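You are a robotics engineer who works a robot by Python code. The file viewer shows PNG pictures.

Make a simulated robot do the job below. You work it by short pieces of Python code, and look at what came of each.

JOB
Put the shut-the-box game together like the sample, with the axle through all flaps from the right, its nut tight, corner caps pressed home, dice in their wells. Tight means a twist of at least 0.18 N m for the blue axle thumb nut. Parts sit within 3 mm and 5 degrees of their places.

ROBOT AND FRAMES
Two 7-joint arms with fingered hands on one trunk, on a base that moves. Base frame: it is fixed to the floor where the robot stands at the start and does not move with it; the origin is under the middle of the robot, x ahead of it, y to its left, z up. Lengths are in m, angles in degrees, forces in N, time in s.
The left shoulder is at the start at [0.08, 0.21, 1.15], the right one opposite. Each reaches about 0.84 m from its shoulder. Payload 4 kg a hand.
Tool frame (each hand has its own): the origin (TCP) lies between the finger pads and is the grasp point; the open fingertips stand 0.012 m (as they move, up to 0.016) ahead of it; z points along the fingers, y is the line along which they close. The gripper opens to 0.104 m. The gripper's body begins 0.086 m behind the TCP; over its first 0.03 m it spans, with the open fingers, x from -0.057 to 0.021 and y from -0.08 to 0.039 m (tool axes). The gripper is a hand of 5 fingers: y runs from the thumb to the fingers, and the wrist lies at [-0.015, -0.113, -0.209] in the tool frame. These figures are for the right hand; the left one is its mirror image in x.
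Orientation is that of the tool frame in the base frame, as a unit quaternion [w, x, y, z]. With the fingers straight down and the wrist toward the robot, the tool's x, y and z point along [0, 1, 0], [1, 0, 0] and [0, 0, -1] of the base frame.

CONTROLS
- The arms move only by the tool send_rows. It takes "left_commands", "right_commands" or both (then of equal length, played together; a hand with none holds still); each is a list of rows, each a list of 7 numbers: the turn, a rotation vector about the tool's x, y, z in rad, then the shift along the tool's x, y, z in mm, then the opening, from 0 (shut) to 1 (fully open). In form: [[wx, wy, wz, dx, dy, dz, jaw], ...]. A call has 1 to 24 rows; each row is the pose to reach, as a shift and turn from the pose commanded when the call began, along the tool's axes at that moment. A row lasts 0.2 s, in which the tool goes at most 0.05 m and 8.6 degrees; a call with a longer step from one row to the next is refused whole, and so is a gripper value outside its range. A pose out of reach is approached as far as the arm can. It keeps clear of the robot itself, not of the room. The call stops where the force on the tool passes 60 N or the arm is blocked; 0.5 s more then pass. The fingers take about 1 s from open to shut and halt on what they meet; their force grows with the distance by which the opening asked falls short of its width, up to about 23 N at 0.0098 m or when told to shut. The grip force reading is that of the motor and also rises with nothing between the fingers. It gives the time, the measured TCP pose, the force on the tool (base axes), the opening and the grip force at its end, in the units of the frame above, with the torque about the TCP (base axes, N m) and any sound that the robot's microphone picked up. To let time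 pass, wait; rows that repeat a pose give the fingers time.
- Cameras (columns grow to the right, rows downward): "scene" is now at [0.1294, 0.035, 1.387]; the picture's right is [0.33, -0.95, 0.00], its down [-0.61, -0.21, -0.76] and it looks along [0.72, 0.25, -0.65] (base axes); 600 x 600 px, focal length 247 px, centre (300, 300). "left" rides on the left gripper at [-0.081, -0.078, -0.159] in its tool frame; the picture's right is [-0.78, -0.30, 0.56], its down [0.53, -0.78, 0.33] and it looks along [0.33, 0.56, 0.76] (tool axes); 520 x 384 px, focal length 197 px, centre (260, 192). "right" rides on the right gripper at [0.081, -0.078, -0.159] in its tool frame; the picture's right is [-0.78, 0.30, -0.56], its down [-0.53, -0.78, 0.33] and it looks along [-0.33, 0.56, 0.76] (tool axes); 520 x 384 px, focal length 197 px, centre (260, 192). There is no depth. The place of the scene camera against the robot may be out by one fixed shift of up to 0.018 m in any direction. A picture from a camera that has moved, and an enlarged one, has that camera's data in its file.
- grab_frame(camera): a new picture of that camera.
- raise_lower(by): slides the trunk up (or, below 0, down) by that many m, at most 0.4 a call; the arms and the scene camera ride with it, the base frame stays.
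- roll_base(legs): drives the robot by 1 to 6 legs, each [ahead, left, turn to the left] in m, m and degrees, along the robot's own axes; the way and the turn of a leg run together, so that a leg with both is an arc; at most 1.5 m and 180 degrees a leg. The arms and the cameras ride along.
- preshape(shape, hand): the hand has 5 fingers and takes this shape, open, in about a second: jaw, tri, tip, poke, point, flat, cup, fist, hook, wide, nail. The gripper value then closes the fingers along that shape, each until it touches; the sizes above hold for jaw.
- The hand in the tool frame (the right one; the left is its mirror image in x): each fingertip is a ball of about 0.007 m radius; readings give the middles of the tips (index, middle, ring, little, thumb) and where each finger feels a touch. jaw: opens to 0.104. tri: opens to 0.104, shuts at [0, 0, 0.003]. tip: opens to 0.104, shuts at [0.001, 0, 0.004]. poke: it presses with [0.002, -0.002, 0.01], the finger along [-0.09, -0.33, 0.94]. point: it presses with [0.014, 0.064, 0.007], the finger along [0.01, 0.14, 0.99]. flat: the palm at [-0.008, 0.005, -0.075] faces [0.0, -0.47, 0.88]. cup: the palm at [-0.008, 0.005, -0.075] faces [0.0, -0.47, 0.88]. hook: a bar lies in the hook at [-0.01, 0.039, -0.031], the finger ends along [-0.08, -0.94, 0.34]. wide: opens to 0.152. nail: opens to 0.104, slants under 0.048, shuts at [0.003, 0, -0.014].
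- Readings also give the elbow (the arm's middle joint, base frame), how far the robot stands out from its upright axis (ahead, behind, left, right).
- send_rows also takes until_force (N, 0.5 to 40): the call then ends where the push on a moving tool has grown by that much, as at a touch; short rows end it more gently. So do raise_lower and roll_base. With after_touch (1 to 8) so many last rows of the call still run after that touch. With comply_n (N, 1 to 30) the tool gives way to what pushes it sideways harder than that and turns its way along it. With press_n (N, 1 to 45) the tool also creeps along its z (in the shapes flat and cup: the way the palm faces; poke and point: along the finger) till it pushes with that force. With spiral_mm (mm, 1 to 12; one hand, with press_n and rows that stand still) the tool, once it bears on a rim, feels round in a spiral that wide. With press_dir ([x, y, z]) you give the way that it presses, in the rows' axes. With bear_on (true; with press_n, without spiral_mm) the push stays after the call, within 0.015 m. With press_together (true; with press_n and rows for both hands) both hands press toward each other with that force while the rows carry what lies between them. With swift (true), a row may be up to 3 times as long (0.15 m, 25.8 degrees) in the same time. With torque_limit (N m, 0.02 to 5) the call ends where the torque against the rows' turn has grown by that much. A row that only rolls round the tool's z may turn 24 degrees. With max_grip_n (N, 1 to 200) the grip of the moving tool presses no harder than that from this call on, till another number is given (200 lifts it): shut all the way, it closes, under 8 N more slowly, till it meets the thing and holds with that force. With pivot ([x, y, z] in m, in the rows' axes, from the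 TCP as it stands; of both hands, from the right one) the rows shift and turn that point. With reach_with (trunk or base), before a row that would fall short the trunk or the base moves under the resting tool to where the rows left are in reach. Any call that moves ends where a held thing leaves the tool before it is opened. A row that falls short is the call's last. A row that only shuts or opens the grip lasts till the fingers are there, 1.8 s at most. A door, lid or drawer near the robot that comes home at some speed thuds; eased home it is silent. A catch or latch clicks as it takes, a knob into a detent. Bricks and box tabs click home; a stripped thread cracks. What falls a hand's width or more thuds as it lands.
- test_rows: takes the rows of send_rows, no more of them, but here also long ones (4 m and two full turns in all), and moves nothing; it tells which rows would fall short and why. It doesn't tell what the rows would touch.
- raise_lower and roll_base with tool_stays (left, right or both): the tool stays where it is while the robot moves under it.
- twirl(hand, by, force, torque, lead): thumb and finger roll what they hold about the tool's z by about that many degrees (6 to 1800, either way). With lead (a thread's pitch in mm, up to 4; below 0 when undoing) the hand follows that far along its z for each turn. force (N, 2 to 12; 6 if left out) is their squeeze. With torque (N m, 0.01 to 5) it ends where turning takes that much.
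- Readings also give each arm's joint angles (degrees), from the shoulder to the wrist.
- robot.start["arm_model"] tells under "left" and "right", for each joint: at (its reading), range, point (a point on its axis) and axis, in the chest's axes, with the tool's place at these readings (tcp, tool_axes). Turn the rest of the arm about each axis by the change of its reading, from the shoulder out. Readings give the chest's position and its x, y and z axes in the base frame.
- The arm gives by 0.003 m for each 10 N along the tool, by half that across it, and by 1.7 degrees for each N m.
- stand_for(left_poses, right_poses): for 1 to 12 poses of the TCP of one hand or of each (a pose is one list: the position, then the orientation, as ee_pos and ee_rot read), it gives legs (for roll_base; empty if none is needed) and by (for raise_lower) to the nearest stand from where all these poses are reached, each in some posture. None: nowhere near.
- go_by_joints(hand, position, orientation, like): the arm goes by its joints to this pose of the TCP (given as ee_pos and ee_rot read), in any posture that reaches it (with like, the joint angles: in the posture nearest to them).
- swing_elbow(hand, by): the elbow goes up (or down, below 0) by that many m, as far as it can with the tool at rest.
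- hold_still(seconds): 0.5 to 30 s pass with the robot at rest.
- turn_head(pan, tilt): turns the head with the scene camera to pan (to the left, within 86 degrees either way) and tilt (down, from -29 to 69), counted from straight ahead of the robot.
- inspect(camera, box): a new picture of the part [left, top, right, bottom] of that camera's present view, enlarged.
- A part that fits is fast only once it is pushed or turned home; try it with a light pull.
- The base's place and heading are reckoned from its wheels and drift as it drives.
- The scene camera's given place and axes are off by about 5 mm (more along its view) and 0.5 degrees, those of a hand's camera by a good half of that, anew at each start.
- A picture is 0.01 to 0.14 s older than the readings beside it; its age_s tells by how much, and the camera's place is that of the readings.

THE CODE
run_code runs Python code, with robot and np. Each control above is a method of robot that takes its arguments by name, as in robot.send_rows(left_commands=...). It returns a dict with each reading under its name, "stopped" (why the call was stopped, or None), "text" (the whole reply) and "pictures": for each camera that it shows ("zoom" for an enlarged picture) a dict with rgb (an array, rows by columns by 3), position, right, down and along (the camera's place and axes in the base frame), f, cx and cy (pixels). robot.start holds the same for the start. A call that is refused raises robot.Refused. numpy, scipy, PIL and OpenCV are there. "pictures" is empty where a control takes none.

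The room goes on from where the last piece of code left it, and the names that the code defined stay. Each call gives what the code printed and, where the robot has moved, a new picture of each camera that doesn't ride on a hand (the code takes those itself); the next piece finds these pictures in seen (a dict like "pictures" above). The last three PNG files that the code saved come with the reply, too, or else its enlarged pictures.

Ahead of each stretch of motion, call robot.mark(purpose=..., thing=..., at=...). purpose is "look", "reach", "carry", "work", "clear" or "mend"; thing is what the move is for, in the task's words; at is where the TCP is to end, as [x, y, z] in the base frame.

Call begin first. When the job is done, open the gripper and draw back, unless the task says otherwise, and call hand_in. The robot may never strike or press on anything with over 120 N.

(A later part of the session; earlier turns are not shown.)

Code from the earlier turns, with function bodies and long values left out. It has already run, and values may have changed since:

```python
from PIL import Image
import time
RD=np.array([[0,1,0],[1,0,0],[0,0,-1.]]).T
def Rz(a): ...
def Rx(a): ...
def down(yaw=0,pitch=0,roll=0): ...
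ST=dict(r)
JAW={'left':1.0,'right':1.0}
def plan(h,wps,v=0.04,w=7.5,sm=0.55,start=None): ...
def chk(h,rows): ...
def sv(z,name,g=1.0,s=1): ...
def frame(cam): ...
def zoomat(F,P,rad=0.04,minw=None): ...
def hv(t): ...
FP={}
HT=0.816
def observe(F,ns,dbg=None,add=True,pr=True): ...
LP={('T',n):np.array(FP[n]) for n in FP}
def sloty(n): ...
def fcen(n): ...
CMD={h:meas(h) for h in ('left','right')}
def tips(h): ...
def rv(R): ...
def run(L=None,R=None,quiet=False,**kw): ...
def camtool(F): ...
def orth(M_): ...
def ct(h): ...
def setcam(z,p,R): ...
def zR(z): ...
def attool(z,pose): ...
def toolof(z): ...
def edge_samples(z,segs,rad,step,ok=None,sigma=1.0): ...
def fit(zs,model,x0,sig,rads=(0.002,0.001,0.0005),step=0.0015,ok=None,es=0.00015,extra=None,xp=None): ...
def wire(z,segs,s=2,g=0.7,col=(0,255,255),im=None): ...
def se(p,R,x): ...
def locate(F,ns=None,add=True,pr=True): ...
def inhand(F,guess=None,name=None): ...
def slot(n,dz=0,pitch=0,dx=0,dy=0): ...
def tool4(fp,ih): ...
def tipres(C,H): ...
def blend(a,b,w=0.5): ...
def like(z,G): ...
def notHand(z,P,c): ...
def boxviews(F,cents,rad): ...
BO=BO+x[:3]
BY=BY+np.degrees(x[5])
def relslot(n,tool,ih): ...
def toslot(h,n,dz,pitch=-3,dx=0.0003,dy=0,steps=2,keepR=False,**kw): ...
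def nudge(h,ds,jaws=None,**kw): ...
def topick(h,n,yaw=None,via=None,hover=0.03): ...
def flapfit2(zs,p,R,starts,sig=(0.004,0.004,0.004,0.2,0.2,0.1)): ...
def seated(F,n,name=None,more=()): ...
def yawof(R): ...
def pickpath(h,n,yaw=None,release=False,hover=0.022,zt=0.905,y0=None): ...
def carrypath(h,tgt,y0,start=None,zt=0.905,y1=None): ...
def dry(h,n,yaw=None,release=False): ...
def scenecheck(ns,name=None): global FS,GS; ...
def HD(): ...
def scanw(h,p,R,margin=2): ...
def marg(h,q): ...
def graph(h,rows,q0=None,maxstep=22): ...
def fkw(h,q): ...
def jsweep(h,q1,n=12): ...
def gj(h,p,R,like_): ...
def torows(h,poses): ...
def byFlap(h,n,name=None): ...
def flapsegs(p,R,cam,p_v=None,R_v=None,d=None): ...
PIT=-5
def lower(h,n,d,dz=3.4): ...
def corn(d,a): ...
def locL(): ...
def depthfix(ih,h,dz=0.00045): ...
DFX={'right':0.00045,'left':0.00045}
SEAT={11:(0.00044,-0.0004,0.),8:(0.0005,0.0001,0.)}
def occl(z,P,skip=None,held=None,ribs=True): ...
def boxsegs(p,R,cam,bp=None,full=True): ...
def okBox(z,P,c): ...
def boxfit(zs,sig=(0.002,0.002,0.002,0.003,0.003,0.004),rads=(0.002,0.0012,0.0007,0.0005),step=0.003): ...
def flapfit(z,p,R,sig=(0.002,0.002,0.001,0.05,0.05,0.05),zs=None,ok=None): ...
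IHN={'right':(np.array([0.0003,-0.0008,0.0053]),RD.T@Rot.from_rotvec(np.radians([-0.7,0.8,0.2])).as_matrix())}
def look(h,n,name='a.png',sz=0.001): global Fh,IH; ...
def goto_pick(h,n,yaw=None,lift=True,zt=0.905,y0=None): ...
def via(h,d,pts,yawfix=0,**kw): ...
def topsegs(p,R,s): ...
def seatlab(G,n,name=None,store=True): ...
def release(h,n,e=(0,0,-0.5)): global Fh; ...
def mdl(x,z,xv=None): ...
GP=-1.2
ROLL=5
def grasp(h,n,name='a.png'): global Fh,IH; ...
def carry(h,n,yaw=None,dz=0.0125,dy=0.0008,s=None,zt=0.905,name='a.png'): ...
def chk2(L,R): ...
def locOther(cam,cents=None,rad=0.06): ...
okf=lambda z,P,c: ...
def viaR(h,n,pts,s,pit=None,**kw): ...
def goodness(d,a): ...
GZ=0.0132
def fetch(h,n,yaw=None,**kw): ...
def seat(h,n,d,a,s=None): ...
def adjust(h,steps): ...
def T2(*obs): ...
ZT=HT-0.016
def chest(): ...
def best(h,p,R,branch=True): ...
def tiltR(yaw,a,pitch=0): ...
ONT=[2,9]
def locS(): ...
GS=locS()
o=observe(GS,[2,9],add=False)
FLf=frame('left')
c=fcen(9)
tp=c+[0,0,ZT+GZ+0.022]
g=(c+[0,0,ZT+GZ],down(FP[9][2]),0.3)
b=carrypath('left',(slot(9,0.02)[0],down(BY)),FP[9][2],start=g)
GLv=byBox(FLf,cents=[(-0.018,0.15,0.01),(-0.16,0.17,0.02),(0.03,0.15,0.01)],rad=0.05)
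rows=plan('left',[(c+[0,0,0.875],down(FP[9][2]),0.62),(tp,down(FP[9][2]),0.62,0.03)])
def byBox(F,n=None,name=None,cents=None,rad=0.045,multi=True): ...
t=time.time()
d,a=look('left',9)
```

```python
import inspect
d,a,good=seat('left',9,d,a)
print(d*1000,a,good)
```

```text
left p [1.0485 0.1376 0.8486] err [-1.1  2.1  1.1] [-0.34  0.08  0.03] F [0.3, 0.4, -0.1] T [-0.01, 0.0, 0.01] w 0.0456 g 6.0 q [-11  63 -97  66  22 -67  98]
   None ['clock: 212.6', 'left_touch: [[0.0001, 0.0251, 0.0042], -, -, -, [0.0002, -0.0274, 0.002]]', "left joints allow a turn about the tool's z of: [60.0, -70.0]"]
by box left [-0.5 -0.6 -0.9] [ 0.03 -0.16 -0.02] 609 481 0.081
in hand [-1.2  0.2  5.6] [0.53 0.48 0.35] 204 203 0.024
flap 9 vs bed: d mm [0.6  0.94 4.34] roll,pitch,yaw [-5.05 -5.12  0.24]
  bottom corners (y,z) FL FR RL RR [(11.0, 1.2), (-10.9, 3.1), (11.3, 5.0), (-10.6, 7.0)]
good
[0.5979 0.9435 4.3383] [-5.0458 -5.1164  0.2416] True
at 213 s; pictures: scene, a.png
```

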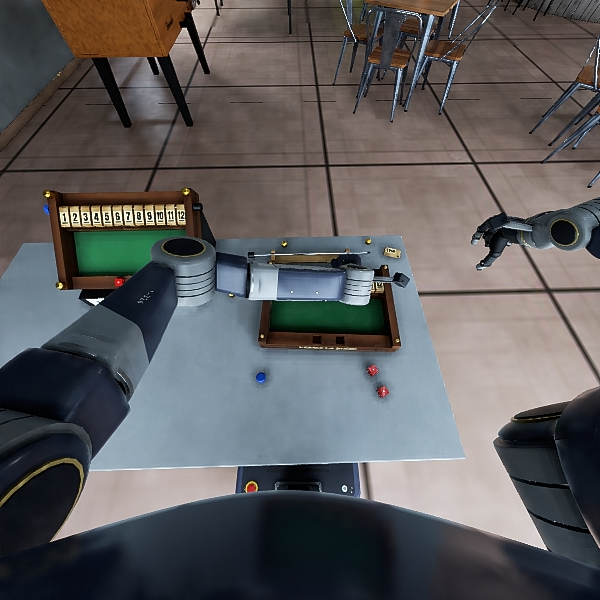

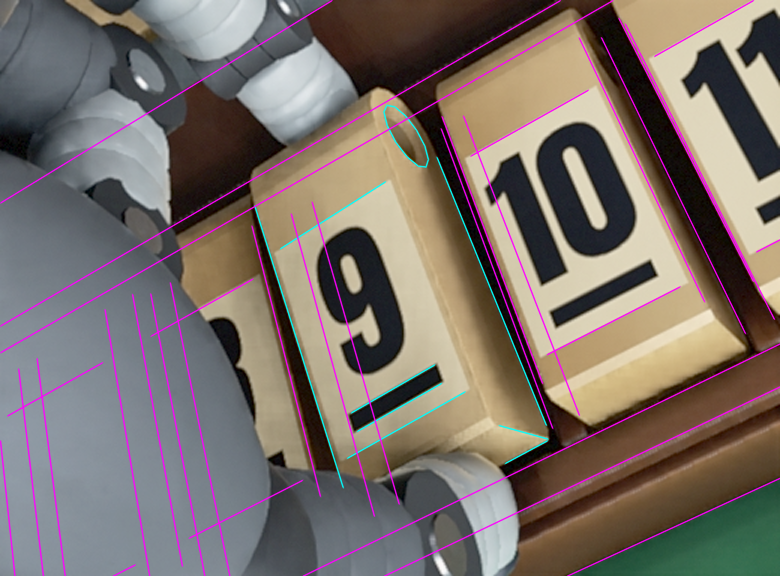

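```python
res=release('left',9,e=(0,0,0));print(res)
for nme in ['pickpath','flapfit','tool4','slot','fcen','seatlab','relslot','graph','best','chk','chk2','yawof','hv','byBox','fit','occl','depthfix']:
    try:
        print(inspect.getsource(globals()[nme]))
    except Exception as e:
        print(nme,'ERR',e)
print(IHN,DFX,ONT,SEAT,PIT,ROLL,RD)
```

```text
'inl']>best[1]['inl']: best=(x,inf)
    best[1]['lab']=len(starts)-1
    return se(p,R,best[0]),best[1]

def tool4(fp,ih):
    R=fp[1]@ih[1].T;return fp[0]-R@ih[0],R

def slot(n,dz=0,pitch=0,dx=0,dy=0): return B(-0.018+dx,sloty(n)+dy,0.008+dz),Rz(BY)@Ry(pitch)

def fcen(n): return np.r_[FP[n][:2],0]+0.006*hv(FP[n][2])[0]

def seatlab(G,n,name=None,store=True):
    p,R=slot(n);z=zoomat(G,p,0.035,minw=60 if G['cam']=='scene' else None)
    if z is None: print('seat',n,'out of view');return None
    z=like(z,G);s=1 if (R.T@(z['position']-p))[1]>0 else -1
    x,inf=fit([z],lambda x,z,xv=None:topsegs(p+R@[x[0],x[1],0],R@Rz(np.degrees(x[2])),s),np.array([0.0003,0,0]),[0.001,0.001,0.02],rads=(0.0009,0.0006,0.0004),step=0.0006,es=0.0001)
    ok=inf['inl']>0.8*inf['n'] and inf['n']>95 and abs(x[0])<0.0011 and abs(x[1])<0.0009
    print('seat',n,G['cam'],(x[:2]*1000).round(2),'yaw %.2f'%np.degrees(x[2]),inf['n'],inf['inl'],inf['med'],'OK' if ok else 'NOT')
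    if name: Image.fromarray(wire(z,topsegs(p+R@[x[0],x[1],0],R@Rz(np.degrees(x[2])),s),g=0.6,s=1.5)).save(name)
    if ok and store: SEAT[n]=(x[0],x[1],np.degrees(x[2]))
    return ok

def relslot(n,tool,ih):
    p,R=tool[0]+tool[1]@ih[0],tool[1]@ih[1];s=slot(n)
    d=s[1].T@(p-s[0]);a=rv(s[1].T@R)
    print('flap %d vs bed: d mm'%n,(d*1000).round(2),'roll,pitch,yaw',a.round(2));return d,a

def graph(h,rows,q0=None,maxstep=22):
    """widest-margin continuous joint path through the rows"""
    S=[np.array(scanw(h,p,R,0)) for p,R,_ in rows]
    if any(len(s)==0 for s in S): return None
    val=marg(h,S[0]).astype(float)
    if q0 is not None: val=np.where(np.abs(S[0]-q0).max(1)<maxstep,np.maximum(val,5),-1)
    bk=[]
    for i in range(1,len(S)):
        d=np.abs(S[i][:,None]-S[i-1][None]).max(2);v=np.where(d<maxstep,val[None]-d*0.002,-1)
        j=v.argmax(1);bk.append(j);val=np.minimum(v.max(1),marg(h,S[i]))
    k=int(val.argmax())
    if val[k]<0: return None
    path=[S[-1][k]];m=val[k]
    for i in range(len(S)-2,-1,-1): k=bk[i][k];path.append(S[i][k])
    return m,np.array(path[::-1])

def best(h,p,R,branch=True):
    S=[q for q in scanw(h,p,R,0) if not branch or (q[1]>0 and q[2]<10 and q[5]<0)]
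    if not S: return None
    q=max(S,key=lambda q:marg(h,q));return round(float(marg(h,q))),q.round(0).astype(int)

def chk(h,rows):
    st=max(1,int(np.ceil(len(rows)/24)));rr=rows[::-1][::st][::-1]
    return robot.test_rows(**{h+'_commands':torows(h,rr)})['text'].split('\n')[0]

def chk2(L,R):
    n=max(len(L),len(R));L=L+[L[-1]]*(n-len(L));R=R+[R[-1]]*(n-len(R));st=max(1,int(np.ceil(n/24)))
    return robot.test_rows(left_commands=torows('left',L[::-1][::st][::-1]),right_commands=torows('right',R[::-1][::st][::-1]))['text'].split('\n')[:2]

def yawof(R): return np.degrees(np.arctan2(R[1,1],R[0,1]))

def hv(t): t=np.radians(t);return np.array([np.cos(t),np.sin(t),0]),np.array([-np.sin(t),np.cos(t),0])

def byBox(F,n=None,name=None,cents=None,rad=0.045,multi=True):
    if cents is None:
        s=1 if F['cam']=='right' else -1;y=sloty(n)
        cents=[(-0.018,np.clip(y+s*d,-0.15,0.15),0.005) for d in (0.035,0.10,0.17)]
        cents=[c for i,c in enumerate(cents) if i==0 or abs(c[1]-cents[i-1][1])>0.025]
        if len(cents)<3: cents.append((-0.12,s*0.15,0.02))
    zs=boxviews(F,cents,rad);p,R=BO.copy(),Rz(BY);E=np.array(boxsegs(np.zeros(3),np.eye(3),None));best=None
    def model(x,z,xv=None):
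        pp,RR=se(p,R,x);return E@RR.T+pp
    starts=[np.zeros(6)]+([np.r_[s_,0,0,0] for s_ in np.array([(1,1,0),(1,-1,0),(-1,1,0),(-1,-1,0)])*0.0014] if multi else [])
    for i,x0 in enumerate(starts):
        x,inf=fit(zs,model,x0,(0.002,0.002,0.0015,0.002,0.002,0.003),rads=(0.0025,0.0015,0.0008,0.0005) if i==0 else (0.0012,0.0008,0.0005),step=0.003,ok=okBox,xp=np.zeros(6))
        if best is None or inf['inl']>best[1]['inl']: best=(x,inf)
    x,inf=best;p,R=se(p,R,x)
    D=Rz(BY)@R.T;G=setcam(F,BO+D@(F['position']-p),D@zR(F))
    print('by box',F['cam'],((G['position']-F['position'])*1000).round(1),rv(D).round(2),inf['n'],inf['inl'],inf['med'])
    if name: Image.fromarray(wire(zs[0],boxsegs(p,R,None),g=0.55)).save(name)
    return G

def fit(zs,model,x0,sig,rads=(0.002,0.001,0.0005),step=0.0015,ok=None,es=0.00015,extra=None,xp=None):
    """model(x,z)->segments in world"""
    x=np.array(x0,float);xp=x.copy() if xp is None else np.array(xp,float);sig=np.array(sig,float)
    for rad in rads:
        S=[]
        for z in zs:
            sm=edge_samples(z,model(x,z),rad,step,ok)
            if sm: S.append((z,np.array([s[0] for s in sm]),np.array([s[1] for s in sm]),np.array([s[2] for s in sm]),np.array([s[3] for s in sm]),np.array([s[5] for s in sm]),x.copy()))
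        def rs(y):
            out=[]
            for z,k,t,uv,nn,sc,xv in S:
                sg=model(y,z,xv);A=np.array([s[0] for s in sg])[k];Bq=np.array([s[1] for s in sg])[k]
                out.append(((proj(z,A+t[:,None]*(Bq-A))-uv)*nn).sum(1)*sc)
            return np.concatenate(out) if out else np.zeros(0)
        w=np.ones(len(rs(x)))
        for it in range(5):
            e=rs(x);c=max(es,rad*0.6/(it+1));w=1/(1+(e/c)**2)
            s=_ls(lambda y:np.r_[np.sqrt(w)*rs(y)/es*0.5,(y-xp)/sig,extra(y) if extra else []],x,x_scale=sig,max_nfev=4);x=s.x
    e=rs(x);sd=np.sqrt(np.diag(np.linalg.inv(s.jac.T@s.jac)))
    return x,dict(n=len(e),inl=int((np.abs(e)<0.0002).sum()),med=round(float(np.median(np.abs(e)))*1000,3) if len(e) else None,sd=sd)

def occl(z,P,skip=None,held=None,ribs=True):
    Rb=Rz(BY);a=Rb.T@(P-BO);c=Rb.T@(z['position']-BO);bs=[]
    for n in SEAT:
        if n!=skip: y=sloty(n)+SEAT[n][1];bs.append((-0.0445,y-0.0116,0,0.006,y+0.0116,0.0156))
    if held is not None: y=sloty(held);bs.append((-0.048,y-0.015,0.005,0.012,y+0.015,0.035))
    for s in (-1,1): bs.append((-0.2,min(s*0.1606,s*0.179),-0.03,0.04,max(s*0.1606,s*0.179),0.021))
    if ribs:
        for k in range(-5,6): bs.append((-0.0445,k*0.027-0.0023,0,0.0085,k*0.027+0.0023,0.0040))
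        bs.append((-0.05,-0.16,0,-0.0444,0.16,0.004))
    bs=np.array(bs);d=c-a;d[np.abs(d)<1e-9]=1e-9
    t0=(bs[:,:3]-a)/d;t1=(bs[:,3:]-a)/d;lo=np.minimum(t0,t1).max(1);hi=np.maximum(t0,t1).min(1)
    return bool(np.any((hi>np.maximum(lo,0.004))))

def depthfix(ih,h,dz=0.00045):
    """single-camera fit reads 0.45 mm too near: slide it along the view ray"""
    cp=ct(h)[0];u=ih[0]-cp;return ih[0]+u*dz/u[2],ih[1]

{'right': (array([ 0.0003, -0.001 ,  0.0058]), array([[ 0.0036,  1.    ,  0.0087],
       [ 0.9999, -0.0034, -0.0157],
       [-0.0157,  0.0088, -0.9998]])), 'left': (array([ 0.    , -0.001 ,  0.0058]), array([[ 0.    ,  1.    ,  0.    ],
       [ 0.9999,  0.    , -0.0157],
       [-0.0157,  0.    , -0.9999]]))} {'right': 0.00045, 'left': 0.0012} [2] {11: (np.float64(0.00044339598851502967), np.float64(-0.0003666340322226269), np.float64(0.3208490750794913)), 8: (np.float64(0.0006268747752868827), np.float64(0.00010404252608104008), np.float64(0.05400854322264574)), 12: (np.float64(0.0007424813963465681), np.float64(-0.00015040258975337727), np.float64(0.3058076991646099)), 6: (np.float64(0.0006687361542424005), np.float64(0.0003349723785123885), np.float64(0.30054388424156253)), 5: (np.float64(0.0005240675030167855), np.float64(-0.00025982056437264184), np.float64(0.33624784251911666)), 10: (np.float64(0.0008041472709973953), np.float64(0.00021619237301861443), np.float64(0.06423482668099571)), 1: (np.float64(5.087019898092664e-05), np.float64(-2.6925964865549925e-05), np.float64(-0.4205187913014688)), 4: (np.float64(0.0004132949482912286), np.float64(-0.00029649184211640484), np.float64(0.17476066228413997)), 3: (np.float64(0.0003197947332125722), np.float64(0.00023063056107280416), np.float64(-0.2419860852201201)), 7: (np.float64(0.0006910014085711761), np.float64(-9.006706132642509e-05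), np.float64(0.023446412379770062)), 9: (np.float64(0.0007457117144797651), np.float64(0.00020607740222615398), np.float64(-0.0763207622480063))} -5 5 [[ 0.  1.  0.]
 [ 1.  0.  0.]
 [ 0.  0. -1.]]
at 214 s; pictures: scene, a.png
```

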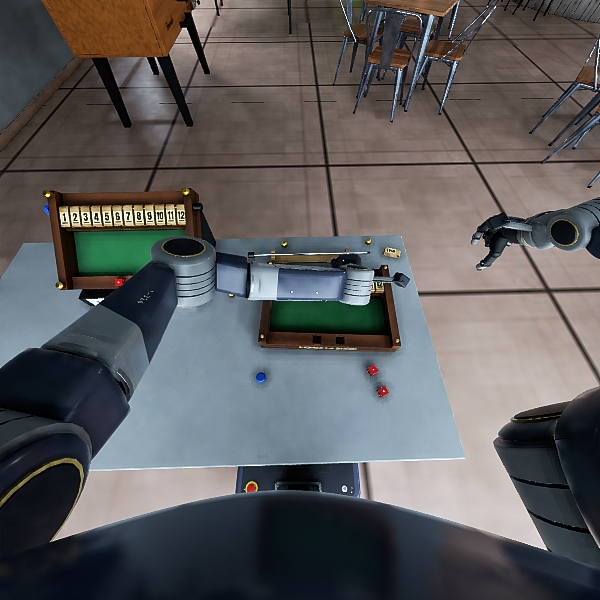

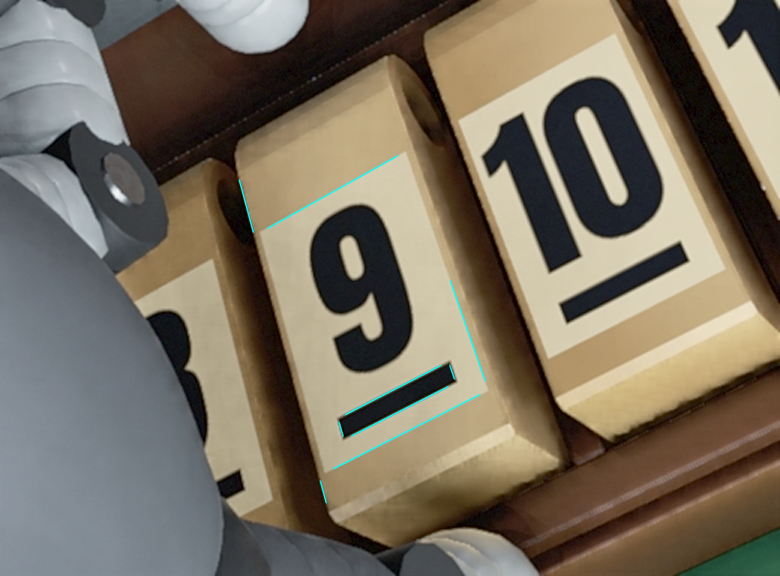

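```python
print(res,FP[2],fcen(2),sloty(2),slot(2)[0])
print(CMD, JAW)
```

```text
True [   1.1864   -0.0203 -106.9936] [ 1.1847 -0.026   0.    ] 0.1215 [1.0599 0.3218 0.8382]
{'left': (array([1.0497, 0.1357, 0.8482]), array([[ 0.0606,  0.9939,  0.0922],
       [ 0.9935, -0.051 , -0.1022],
       [-0.0969,  0.0978, -0.9905]])), 'right': (array([ 1.0563, -0.1626,  0.9605]), array([[ 0.1776,  0.9841, -0.0085],
       [ 0.9841, -0.1776,  0.0008],
       [-0.0008, -0.0085, -1.    ]]))} {'left': 0.6, 'right': 0.62}
at 214 s; pictures: none, as the robot has not moved
```

```python
print(np.array(ST['right_fingertips']))
tp=fcen(2)+[0,0,HT-0.016+GZ]
for a_ in (0,5,10,15,20,25):
    for pit in (0,10,-10):
        print(a_,pit,'pick',best('right',tp,tiltR(-107,a_,pit),False),'hover',best('right',tp+[0,0,0.07],tiltR(-107,a_,pit),False),'place',best('right',slot(2)[0]+[0,0,0.01],tiltR(-3,a_+5,pit+5),True))
```

```text
[[-0.0003  0.0386  0.0033]
 [-0.009  -0.0034 -0.0481]
 [-0.0246 -0.006  -0.0557]
 [-0.037  -0.0081 -0.0619]
 [ 0.0001 -0.0399  0.003 ]]
0 0 pick None hover None place (50, array([-43,  19,   9,  83, -25, -65,  40]))
0 10 pick None hover None place (59, array([-44,  13,   6,  85, -34, -56,  49]))
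0 -10 pick None hover (16, array([  3,  67,  -2,  18, -24, -91, 105])) place (48, array([ 11,  64, -99,  78,  33, -67,  86]))
5 0 pick None hover (17, array([ -2,  64,   2,  19, -38, -91, 111])) place (53, array([-38,  17,   6,  84, -19, -62,  40]))
5 10 pick None hover None place (61, array([-20,  12, -20,  86, -28, -54,  53]))
5 -10 pick (10, array([  2,  62,  -2,  12, -26, -79, 113])) hover (27, array([ -6,  62,  31,  29, -55, -88, 100])) place (50, array([ 15,  58, -94,  80,  28, -65,  83]))
10 0 pick (8, array([ -3,  61,   3,  10, -41, -79, 122])) hover (28, array([-10,  60,  30,  30, -64, -86, 108])) place (56, array([-33,  15,   2,  86, -13, -59,  40]))
10 10 pick None hover (15, array([ -7,  63,   6,  17, -52, -90, 118])) place (59, array([ 24,  25, -80,  88, -17, -55,  74]))
10 -10 pick (23, array([  2,  55,  -1,  25, -28, -80, 114])) hover (36, array([-16,  64,  60,  38, -79, -78,  97])) place (54, array([ 19,  55, -93,  82,  27, -61,  82]))
15 0 pick (20, array([ -4,  54,   3,  22, -43, -79, 122])) hover (36, array([-18,  59,  49,  38, -79, -79, 107])) place (60, array([-26,  13,  -4,  87,  -7, -55,  39]))
15 10 pick None hover (25, array([ -9,  57,  12,  27, -59, -89, 117])) place (59, array([ 30,  26, -85,  88, -15, -49,  76]))
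15 -10 pick (31, array([  1,  50,  -1,  33, -30, -79, 116])) hover (43, array([-21,  63,  68,  45, -84, -72,  98])) place (57, array([ 23,  48, -88,  83,  24, -58,  78]))
20 0 pick (28, array([ -5,  49,   4,  30, -45, -78, 124])) hover (42, array([-23,  57,  56,  44, -85, -73, 108])) place (60, array([ 31,  34, -86,  87,   5, -50,  74]))
20 10 pick (13, array([ -8,  55,   7,  15, -58, -78, 132])) hover (33, array([-18,  54,  36,  35, -79, -81, 116])) place (59, array([ 36,  23, -86,  88, -13, -42,  73]))
20 -10 pick (37, array([  0,  46,   0,  39, -32, -78, 119])) hover (48, array([-25,  63,  75,  50, -88, -65,  99])) place (60, array([ 26,  41, -83,  84,  22, -55,  72]))
25 0 pick (34, array([ -6,  45,   5,  36, -48, -76, 127])) hover (47, array([-28,  57,  64,  49, -90, -67, 110])) place (60, array([ 35,  30, -85,  87,   8, -44,  70]))
25 10 pick (21, array([ -9,  50,   8,  23, -60, -77, 134])) hover (38, array([-23,  52,  44,  40, -86, -76, 118])) place (59, array([ 41,  20, -86,  88,  -9, -35,  68]))
25 -10 pick (42, array([ -6,  42,  14,  44, -43, -73, 120])) hover (53, array([-29,  62,  77,  55, -88, -61, 101])) place (63, array([ 30,  38, -82,  84,  23, -50,  69]))
at 214 s; pictures: none, as the robot has not moved
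```

```python
p0,R0=CMD['left']
PL=np.array([0.90,0.47,0.94])
rowsL=plan('left',[(p0+[0,0,0.03],R0,0.6,0.025),(p0+[-0.02,0.05,0.075],down(-3),0.55),(PL,down(0,-5),0.45)])
print(len(rowsL),chk('left',rowsL));g=graph('left',rowsL,np.array(ST['left_joint angles']));print(None if g is None else (g[0],g[1][-1].round(0)))
A2=15
Rp2=tiltR(FP[2][2],A2,GP);tp=fcen(2)+[0,0,HT-0.016+GZ]
hov=tp+[0,0,0.06]
S=np.array(scanw('right',hov,Rp2,0));q0=np.array(ST['right_joint angles'])
for q in S[::max(1,len(S)//25)]: print(q.round(0),round(marg('right',q)),np.abs(q-q0).max().round(0))
```

```text
12 every row is in reach
(np.float64(13.176065244181899), array([-56.,  -9.,  48., 134.,   1., -96.,  12.]))
[ -4.  53.   3.  37. -40. -89. 114.] 26 119.0
[ -7.  53.  14.  37. -50. -87. 111.] 28 128.0
[-11.  54.  26.  37. -59. -84. 110.] 31 139.0
[-14.  56.  37.  37. -68. -81. 108.] 34 151.0
[-17.  58.  48.  37. -78. -78. 107.] 35 162.0
[-19.  61.  59.  37. -87. -75. 107.] 35 172.0
[-21.  63.  69.  37. -97. -72. 107.] 35 183.0
[ -22.   67.   79.   37. -106.  -69.  108.] 35 192.0
[ -22.   70.   89.   37. -116.  -66.  109.] 35 202.0
[ -22.   73.   98.   37. -126.  -63.  111.] 35 211.0
[ -21.   76.  107.   37. -137.  -61.  113.] 27 221.0
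[ -20.   79.  117.   37. -148.  -59.  116.] 16 230.0
[ -18.   82.  126.   37. -159.  -57.  119.] 5 239.0
[-15.  85. 140.  37.   3.  56. -55.] 7 253.0
[  10.   85. -140.   37.   93.  -73.  145.] 7 116.0
[  12.   83. -131.   37.   83.  -76.  145.] 16 116.0
[  14.   80. -122.   37.   74.  -79.  144.] 25 115.0
[  15.   78. -113.   37.   65.  -82.  143.] 29 114.0
[  16.   75. -104.   37.   55.  -85.  142.] 30 112.0
[ 17.  71. -94.  37.  46. -87. 140.] 28 110.0
[ 17.  68. -85.  37.  36. -90. 137.] 25 108.0
[ 16.  65. -75.  37.  27. -91. 134.] 24 105.0
[ 15.  62. -65.  37.  17. -92. 132.] 23 102.0
[ 12.  58. -49.  37.   3. -93. 127.] 22 98.0
[  6.  54. -27.  37. -16. -92. 121.] 23 95.0
[  2.  53. -15.  37. -26. -91. 118.] 24 105.0
[ -2.  53.  -3.  37. -36. -90. 115.] 25 114.0
at 214 s; pictures: scene
```

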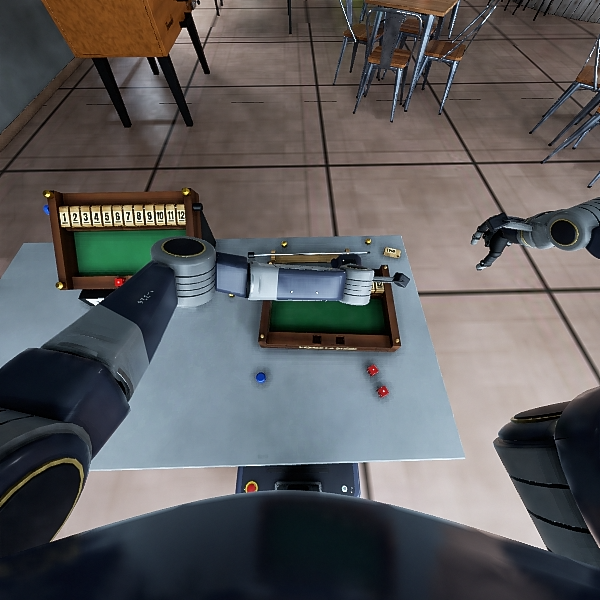

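```python
for PL,Rk in (([0.93,0.52,0.97],down(0,10)),([0.95,0.50,0.97],down(0,10)),([0.93,0.50,0.95],down(-15,15)),([0.92,0.50,0.95],down(0,20)),([0.92,0.50,0.95],down(10,20,-10))):
    PL=np.array(PL)
    rowsL=plan('left',[(p0+[0,0,0.03],R0,0.6,0.025),(p0+[-0.02,0.05,0.075],down(-3),0.55),(PL,Rk,0.45)])
    g=graph('left',rowsL,np.array(ST['left_joint angles']));print(PL,len(rowsL),chk('left',rowsL),None if g is None else (g[0],g[1][-1].round(0)))
for q in ([17,71,-94,37,46,-87,140],[12,58,-49,37,3,-93,127]):
    jsweep('right',np.array(q,float),8);print()
rows=plan('right',[(hov+[0,0,0.02],Rp2,0.62),(hov,Rp2,0.62),(tp,Rp2,0.62)]);print(len(rows),chk('right',rows));g=graph('right',rows,np.array(ST['right_joint angles']));print(None if g is None else (g[0],g[1].round(0)))
```

```text
[0.93 0.52 0.97] 13 every row is in reach (np.float64(9.758070448643053), array([-13., -13.,  24., 137.,  10., -79.,  -4.]))
[0.95 0.5  0.97] 13 every row is in reach (np.float64(12.690257743696094), array([  93.,   43., -110.,  134.,   12.,  -74.,   41.]))
[0.93 0.5  0.95] 13 every row is in reach (np.float64(13.839800960240495), array([-11., -20.,  27., 133.,  30., -67., -23.]))
[0.92 0.5  0.95] 13 every row is in reach (np.float64(10.140162753625617), array([ -1., -32.,   5., 137.,   5., -48.,  -2.]))
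[0.92 0.5  0.95] 13 every row is in reach (np.float64(4.958400646499655), array([ 102.,   62., -142.,  136.,  -23.,  -56.,   88.]))
0.00 [ 1.054 -0.167  0.964] idx [ 1.092 -0.174  0.961] thumb [ 1.014 -0.159  0.961] cam [ 0.992 -0.073  1.123] min z 0.961
0.14 [ 1.094 -0.151  0.956] idx [ 1.129 -0.165  0.951] thumb [ 1.057 -0.136  0.955] cam [ 1.055 -0.06   1.124] min z 0.951
0.29 [ 1.13  -0.132  0.947] idx [ 1.161 -0.153  0.94 ] thumb [ 1.097 -0.109  0.948] cam [ 1.113 -0.046  1.121] min z 0.940
0.43 [ 1.16  -0.11   0.935] idx [ 1.185 -0.138  0.927] thumb [ 1.133 -0.08   0.937] cam [ 1.165 -0.031  1.113] min z 0.927
0.57 [ 1.182 -0.087  0.92 ] idx [ 1.199 -0.12   0.911] thumb [ 1.164 -0.051  0.923] cam [ 1.205 -0.017  1.101] min z 0.911
0.71 [ 1.194 -0.064  0.903] idx [ 1.202 -0.101  0.894] thumb [ 1.186 -0.025  0.906] cam [ 1.232 -0.003  1.084] min z 0.894
0.86 [ 1.195 -0.043  0.886] idx [ 1.193 -0.081  0.878] thumb [ 1.197 -0.003  0.887] cam [1.244 0.014 1.065] min z 0.878
1.00 [ 1.184 -0.024  0.87 ] idx [ 1.173 -0.061  0.865] thumb [1.197 0.014 0.868] cam [1.241 0.033 1.047] min z 0.865

0.00 [ 1.054 -0.167  0.964] idx [ 1.092 -0.174  0.961] thumb [ 1.014 -0.159  0.961] cam [ 0.992 -0.073  1.123] min z 0.961
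0.14 [ 1.124 -0.144  0.987] idx [ 1.161 -0.156  0.986] thumb [ 1.086 -0.131  0.982] cam [ 1.064 -0.047  1.145] min z 0.982
0.29 [ 1.181 -0.12   1.005] idx [ 1.215 -0.139  1.005] thumb [ 1.146 -0.101  0.998] cam [ 1.128 -0.023  1.165] min z 0.998
0.43 [ 1.221 -0.099  1.011] idx [ 1.25  -0.124  1.011] thumb [ 1.193 -0.071  1.005] cam [ 1.181 -0.006  1.178] min z 1.005
0.57 [ 1.244 -0.079  0.999] idx [ 1.266 -0.111  0.997] thumb [ 1.224 -0.045  0.995] cam [1.223 0.004 1.174] min z 0.995
0.71 [ 1.247 -0.061  0.969] idx [ 1.259 -0.098  0.963] thumb [ 1.237 -0.022  0.968] cam [1.249 0.011 1.15 ] min z 0.963
0.86 [ 1.228 -0.042  0.923] idx [ 1.228 -0.081  0.917] thumb [ 1.229 -0.002  0.924] cam [1.256 0.02  1.106] min z 0.917
1.00 [ 1.185 -0.024  0.872] idx [ 1.174 -0.061  0.868] thumb [1.198 0.014 0.871] cam [1.242 0.034 1.049] min z 0.868

17 every row is in reach
(np.float64(21.965439108245963), array([[  75.,   93., -111.,   88.,   70.,  -37.,   40.],
       [  76.,   81., -100.,   89.,   56.,  -49.,   47.],
       [  73.,   62.,  -82.,   89.,   38.,  -66.,   44.],
       [  64.,   47.,  -64.,   89.,   21.,  -76.,   41.],
       [  54.,   40.,  -51.,   87.,    9.,  -79.,   43.],
       [  40.,   34.,  -34.,   85.,   -4.,  -81.,   45.],
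       [  29.,   33.,  -22.,   83.,  -13.,  -82.,   50.],
       [  17.,   33.,  -10.,   79.,  -22.,  -83.,   56.],
       [   7.,   35.,    1.,   75.,  -31.,  -83.,   62.],
       [  -2.,   38.,   11.,   70.,  -39.,  -83.,   69.],
       [  -8.,   41.,   20.,   64.,  -47.,  -82.,   76.],
       [ -13.,   46.,   27.,   58.,  -54.,  -82.,   85.],
       [ -15.,   51.,   33.,   50.,  -61.,  -82.,   94.],
       [ -14.,   54.,   32.,   42.,  -63.,  -83.,  104.],
       [  -9.,   53.,   20.,   35.,  -54.,  -83.,  112.],
       [  -3.,   53.,    3.,   28.,  -41.,  -82.,  119.],
       [  -3.,   54.,    3.,   24.,  -41.,  -79.,  121.]]))
at 214 s; pictures: scene
```

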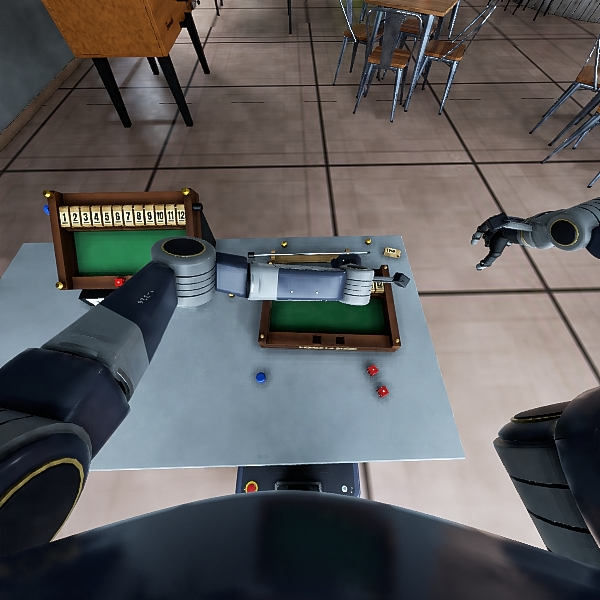

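```python
PL=np.array([0.96,0.50,0.965]);Rk=down(-10,5)
rowsL=plan('left',[(p0+[0,0,0.03],R0,0.6,0.025),(p0+[-0.02,0.05,0.075],down(-3),0.55),(PL,Rk,0.45)])
tp=fcen(2)+[0,0,HT-0.016+GZ]
rowsR=plan('right',[(tp+[-0.01,-0.012,0.07],tiltR(FP[2][2]+8,A2,GP),0.62),(tp+[0,0,0.022],Rp2,0.62,0.03)])
c=chk2(rowsL,rowsR);print(len(rowsL),len(rowsR),c)
if 'every' in c[0]:
    robot.mark(purpose='reach',thing='flap 2',at=[float(v) for v in tp])
    r=run(L=rowsL,R=rowsR)
    byFlap('right',2,'a.png')
```

```text
13 15 ['every row is in reach', 'left fingertips at the last pose, as now bent (base frame): [[0.999, 0.494, 0.964], [0.954, 0.512, 1.011], [0.954, 0.528, 1.021], [0.954, 0.54, 1.027], [0.923, 0.507, 0.958]]']
left p [0.961  0.5017 0.9632] err [ 1.   1.7 -1.8] [-0.11  0.21  0.  ] F [0.2, -0.1, -0.3] T [0.01, 0.0, -0.04] w 0.0475 g 0.1 q [  74   86 -115  130   29  -52   70]
right p [ 1.1863 -0.0261  0.8386] err [ 1.6 -0.1  2.9] [-0.13  0.1   0.2 ] F [-0.2, 0.3, 0.2] T [0.0, 0.02, 0.0] w 0.0666 g 0.0 q [ 15  68 -94  32  44 -83 140]
   None ['clock: 218.5', "left joints allow a turn about the tool's z of: [20.0, -100.0]", "right joints allow a turn about the tool's z of: [20.0, -190.0]"]
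by flap 2 [-1.8  1.3  0.4] [ 0.02 -0.04  0.05] 205 201 | vs cmd [ 2.6 -1.5  1.8] [-0.22  0.06  0.29]
at 219 s; pictures: scene, a.png
```

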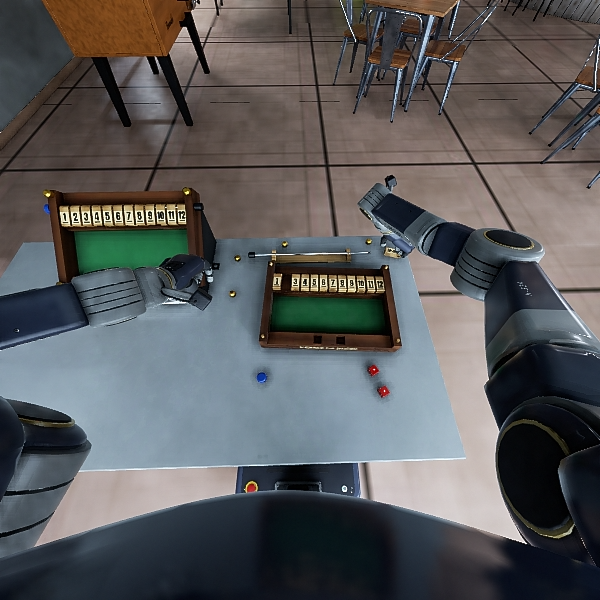

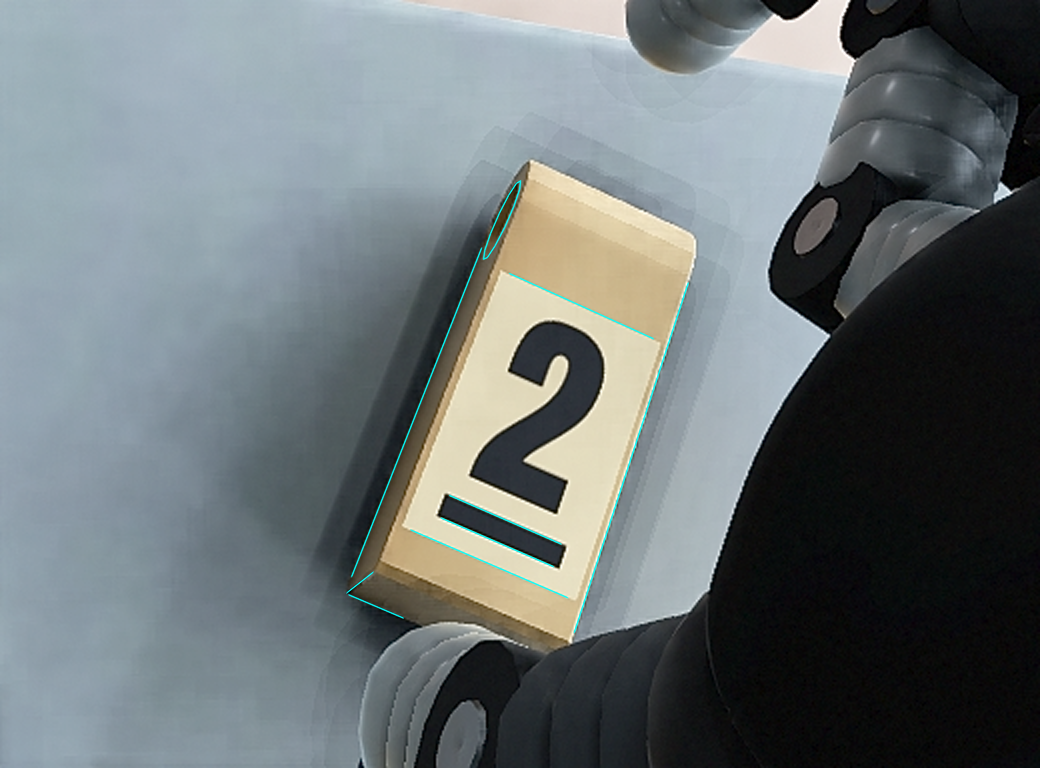

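```python
h='right';n=2
bc=fcen(n)+[0,0,HT-0.016+GZ-0.0035]+0.001*hv(FP[n][2])[0];tp=bc-0.0035*Rp2[:,2]
rows=plan(h,[(tp+[0,0,0.012],Rp2,0.62,0.02),(tp,Rp2,0.62,0.012)])
print(chk(h,rows))
r=run(R=rows+[(tp,Rp2,0.3)],max_grip_n=6)
Fh=frame(h);tv=toolof(Fh)
pf,Rf=fcen(n)+[0,0,HT-0.008],Rz(FP[n][2]);ih0=(Rp2.T@(pf-tp),Rp2.T@Rf)
p,R=tv[0]+tv[1]@ih0[0],tv[1]@ih0[1];z=zoomat(Fh,p,0.04)
(p,R),inf=flapfit(z,p,R,sig=(0.002,0.002,0.0002,0.008,0.008,0.03))
IH=(tv[1].T@(p-tv[0]),tv[1].T@R);print('in hand',(IH[0]*1000).round(1),(ih0[0]*1000).round(1),rv(IH[1].T@ih0[1]).round(2),inf['n'],inf['inl'],inf['med'])
Image.fromarray(wire(z,flapsegs(p,R,z['position']),s=1.5)).save('b.png')
```

```text
every row is in reach
right p [ 1.1822 -0.0262  0.8131] err [-1.3  0.6 -0.4] [-0.2  -0.02 -0.28] F [-1.3, -0.5, 2.3] T [-0.03, 0.03, -0.01] w 0.0472 g 6.0 q [ 13  65 -94  28  43 -80 140]
   None ['clock: 220.5', 'right_touch: [[-0.0005, 0.027, 0.0063], -, -, -, [0.0, -0.0266, 0.003]]', "right joints allow a turn about the tool's z of: [10.0, -190.0]"]
in hand [ 0.1 -0.3  5.2] [-0.4 -1.   5.2] [-0.47 -0.24 -0.77] 198 180 0.039
at 220 s; pictures: scene, b.png
```

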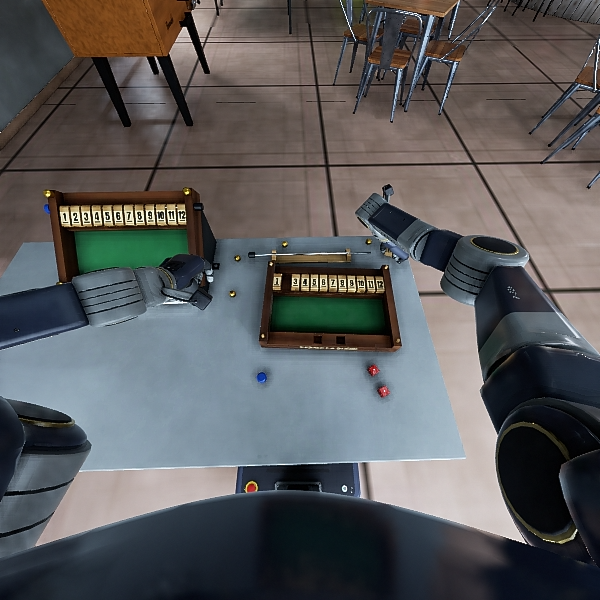

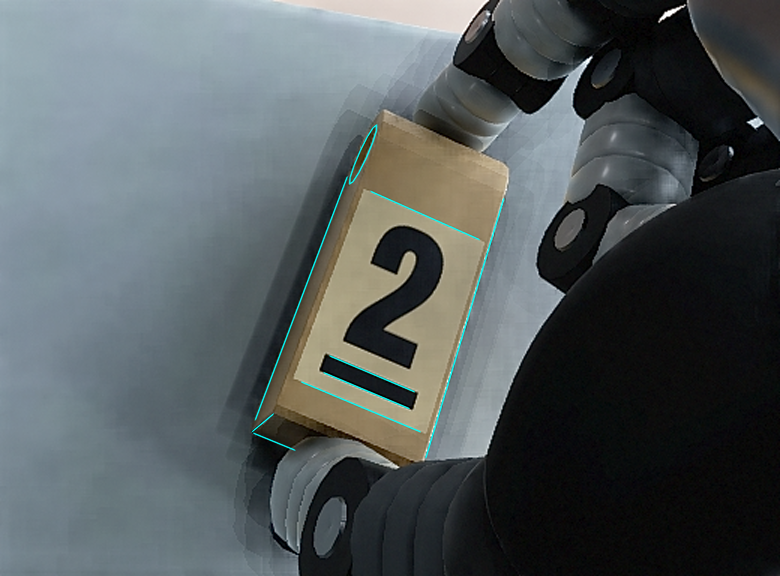

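```python
s=1
fp=slot(2,0.021,PIT,dx=0.0004,dy=0.0006);tgt=tool4((fp[0],fp[1]@Rx(ROLL*s)),IH)
p0,R0=CMD[h];p1,R1=tgt;y0=FP[2][2];y1=BY;zt=0.905
wps=[(p0+[0,0,0.035],R0,0.3,0.02)]
for f,zz in ((0.15,zt-0.015),(0.5,zt),(0.88,zt-0.005)):
    p=p0+(p1-p0)*f;p[2]=zz;wps.append((p,tiltR(y0+(y1-y0)*min(1,f*1.1),A2+3*f),0.3))
wps+=[(p1+[0,0,0.015],R1,0.3,0.03),(p1,R1,0.3,0.015)]
rows=plan(h,wps,start=(p0,R0,0.3));c=chk(h,rows);print(len(rows),c)
if 'every' in c:
    robot.mark(purpose='carry',thing='flap 2',at=[float(v) for v in tool4(slot(2,0.0038,PIT),IH)[0]])
    ONT.remove(2)
    r=run(R=rows+rows[-1:])
    if not (r['stopped'] or 'short' in r['text']): d,a=look(h,2,'c.png')
```

```text
19 every row is in reach
right p [1.0588 0.3203 0.8642] err [-1.4 -0.3  0.1] [ 0.03 -0.03 -0.18] F [-0.3, -0.2, -0.3] T [0.0, 0.02, 0.03] w 0.0465 g 5.7 q [  20   70 -115   90   18  -53  115]
   None ['clock: 225.0', 'right_touch: [[-0.0013, 0.0261, 0.005], -, -, -, [0.0002, -0.0257, 0.0031]]', "right joints allow a turn about the tool's z of: [130.0, -360.0]"]
by box right [ 0.4 -0.7 -0.6] [-0.06 -0.05 -0.05] 278 240 0.042
in hand [ 0.  -0.3  5.1] [-14.79   0.38  -0.22] 208 199 0.014
flap 2 vs bed: d mm [-0.22  1.55 21.54] roll,pitch,yaw [ 4.72 -4.   -0.74]
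  bottom corners (y,z) FL FR RL RR [(13.6, 20.8), (-8.4, 18.9), (12.9, 23.7), (-9.0, 21.9)]
at 225 s; pictures: scene, c.png
```

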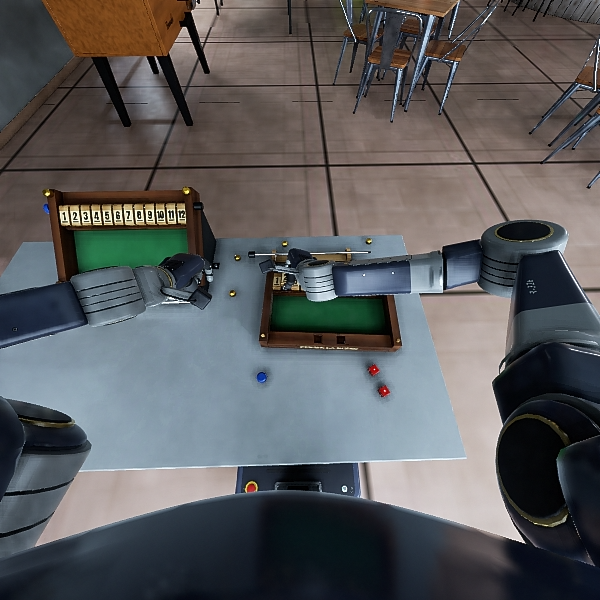

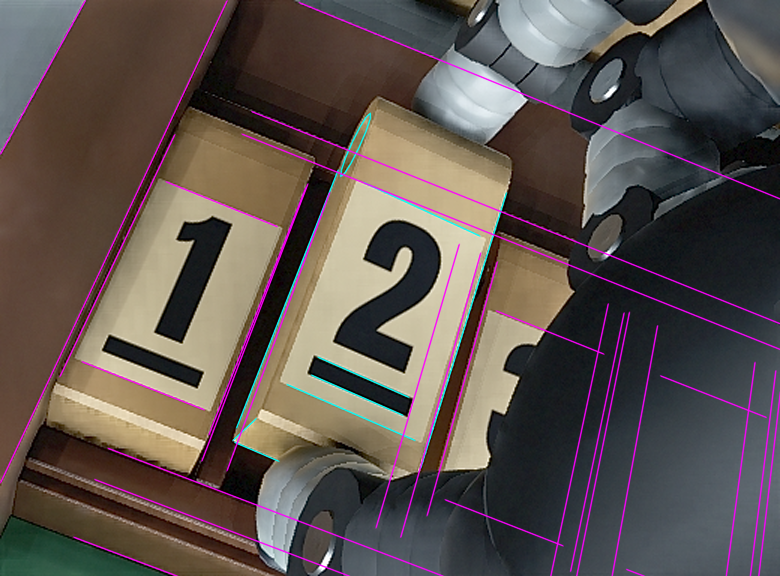

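```python
d,a,good=seat('right',2,d,a)
print(d*1000,a,good)
```

```text
right p [1.0595 0.3202 0.8459] err [-0.6  1.1 -1. ] [ 0.46  0.39 -0.35] F [0.3, -0.6, 2.4] T [0.02, 0.05, 0.0] w 0.0466 g 6.0 q [  21   67 -116   88   14  -51  116]
   None ['clock: 227.3', 'right_touch: [[0.0016, 0.0257, 0.0054], -, -, -, [-0.0002, -0.0274, 0.005]]', "right joints allow a turn about the tool's z of: [130.0, -360.0]"]
by box right [-0.9 -0.  -0.3] [-0.06 -0.04 -0.04] 279 245 0.059
in hand [ 0.8 -0.2  5.4] [-10.02   0.04   0.4 ] 207 207 0.018
flap 2 vs bed: d mm [0.59 1.17 5.07] roll,pitch,yaw [10.01 -5.21  0.56]
  bottom corners (y,z) FL FR RL RR [(13.3, 4.8), (-8.3, 1.0), (13.4, 8.8), (-8.2, 5.0)]
NOT GOOD
[0.5909 1.1675 5.0668] [10.0099 -5.2075  0.5589] False
at 227 s; pictures: scene, a.png
```

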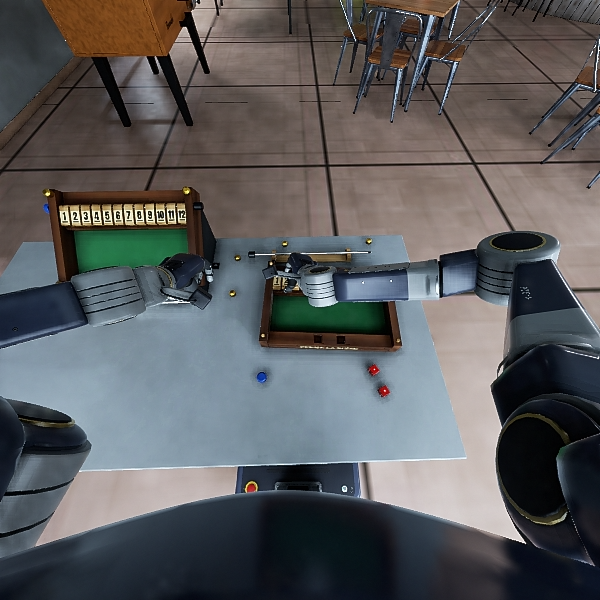

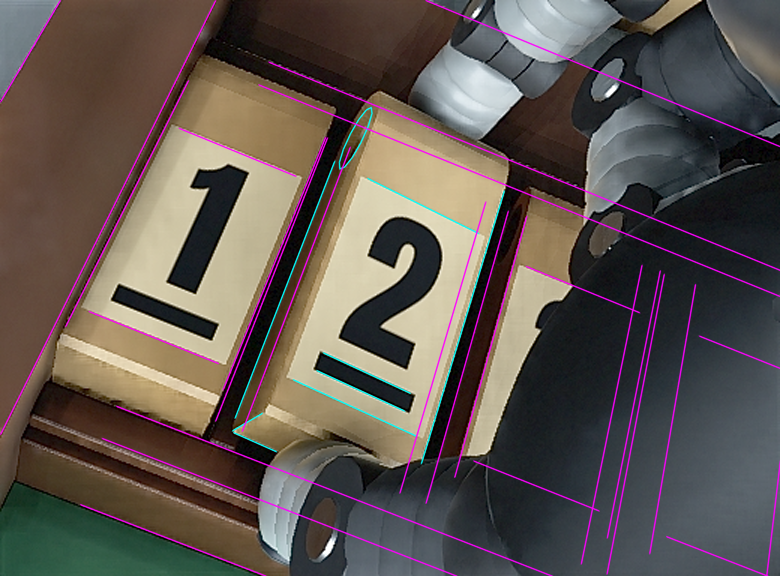

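```python
r=adjust('right',[((0,-1.2,0.3),-2),((0,-2.2,0.0),-4.5),((0,-2.2,-0.8),-5),((0,-2.2,-0.8),-5)])
d,a=look('right',2,sz=0.0003);good=goodness(d,a)
```

```text
right p [1.0595 0.3188 0.8466] err [-0.6  0.2 -0.9] [-0.02 -0.08 -0.04] F [0.8, 1.3, 4.0] T [0.05, 0.12, -0.05] w 0.046 g 6.3 q [  17   69 -116   88   17  -55  113]
   None ['clock: 228.2', 'right_touch: [[0.0014, 0.0264, 0.0055], -, -, -, [0.0, -0.0289, 0.0057]]', "right joints allow a turn about the tool's z of: [130.0, -360.0]"]
by box right [-0.2 -1.3  0.4] [-0.04  0.01 -0.04] 267 206 0.071
in hand [ 1.1 -0.2  5.5] [-6.01  0.17 -0.09] 223 222 0.02
flap 2 vs bed: d mm [ 0.04 -0.08  4.66] roll,pitch,yaw [ 8.94 -5.02  0.55]
  bottom corners (y,z) FL FR RL RR [(12.0, 4.3), (-9.8, 0.9), (12.1, 8.1), (-9.7, 4.7)]
NOT GOOD
at 228 s; pictures: scene, a.png
```

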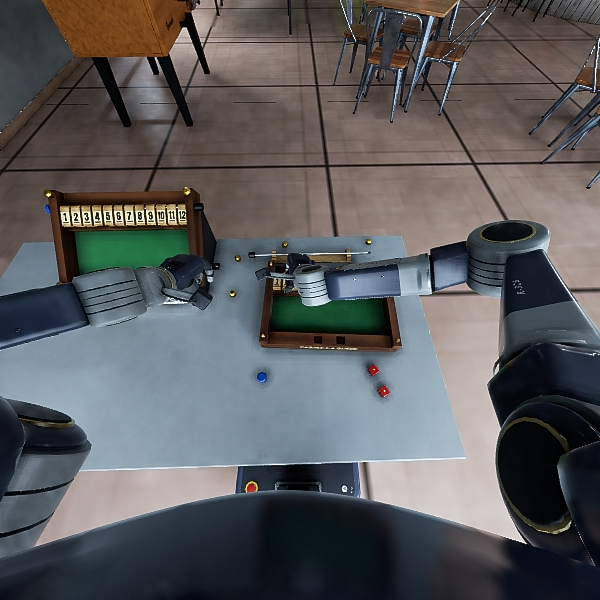

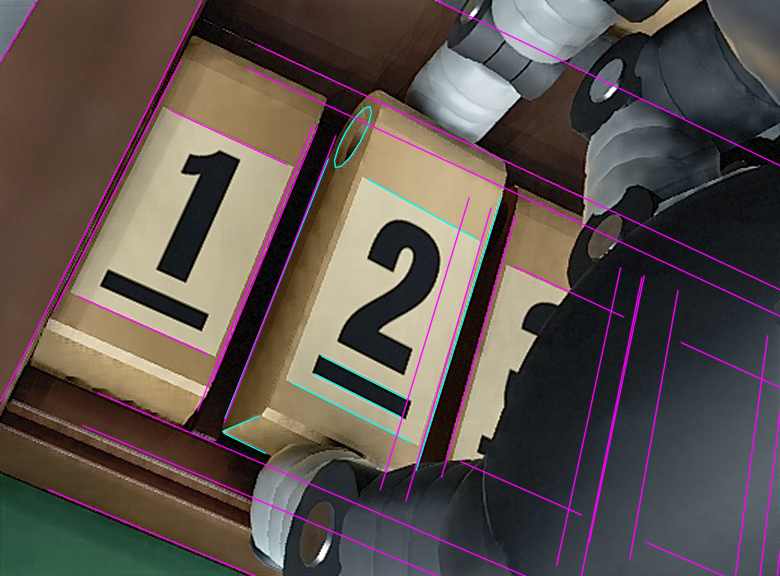

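```python
r=adjust('right',[((0,-0.4,1.3),-1),((0,-1.5,1.2),-3),((0,-1.5,0.3),-3),((0,-1.5,0.3),-3)])
d,a=look('right',2,sz=0.0003);good=goodness(d,a)
```

```text
right p [1.0585 0.3176 0.8483] err [-1.  -0.4 -0. ] [-0.02  0.03 -0.12] F [-0.1, 1.7, 2.6] T [0.03, 0.09, -0.06] w 0.046 g 6.1 q [  15   70 -116   87   20  -58  111]
   None ['clock: 229.1', 'right_touch: [[0.0015, 0.026, 0.0049], -, -, -, [0.0008, -0.0291, 0.0066]]', "right joints allow a turn about the tool's z of: [130.0, -360.0]"]
by box right [-0.7  0.1 -0.1] [-0.08 -0.03 -0.03] 307 230 0.092
in hand [ 1.5 -0.4  5.6] [-8.03  0.16 -0.78] 224 223 0.019
flap 2 vs bed: d mm [ 0.04 -0.86  4.6 ] roll,pitch,yaw [ 3.89 -5.13 -0.13]
  bottom corners (y,z) FL FR RL RR [(10.8, 3.2), (-11.2, 1.7), (10.6, 7.0), (-11.4, 5.5)]
good
at 229 s; pictures: scene, a.png
```

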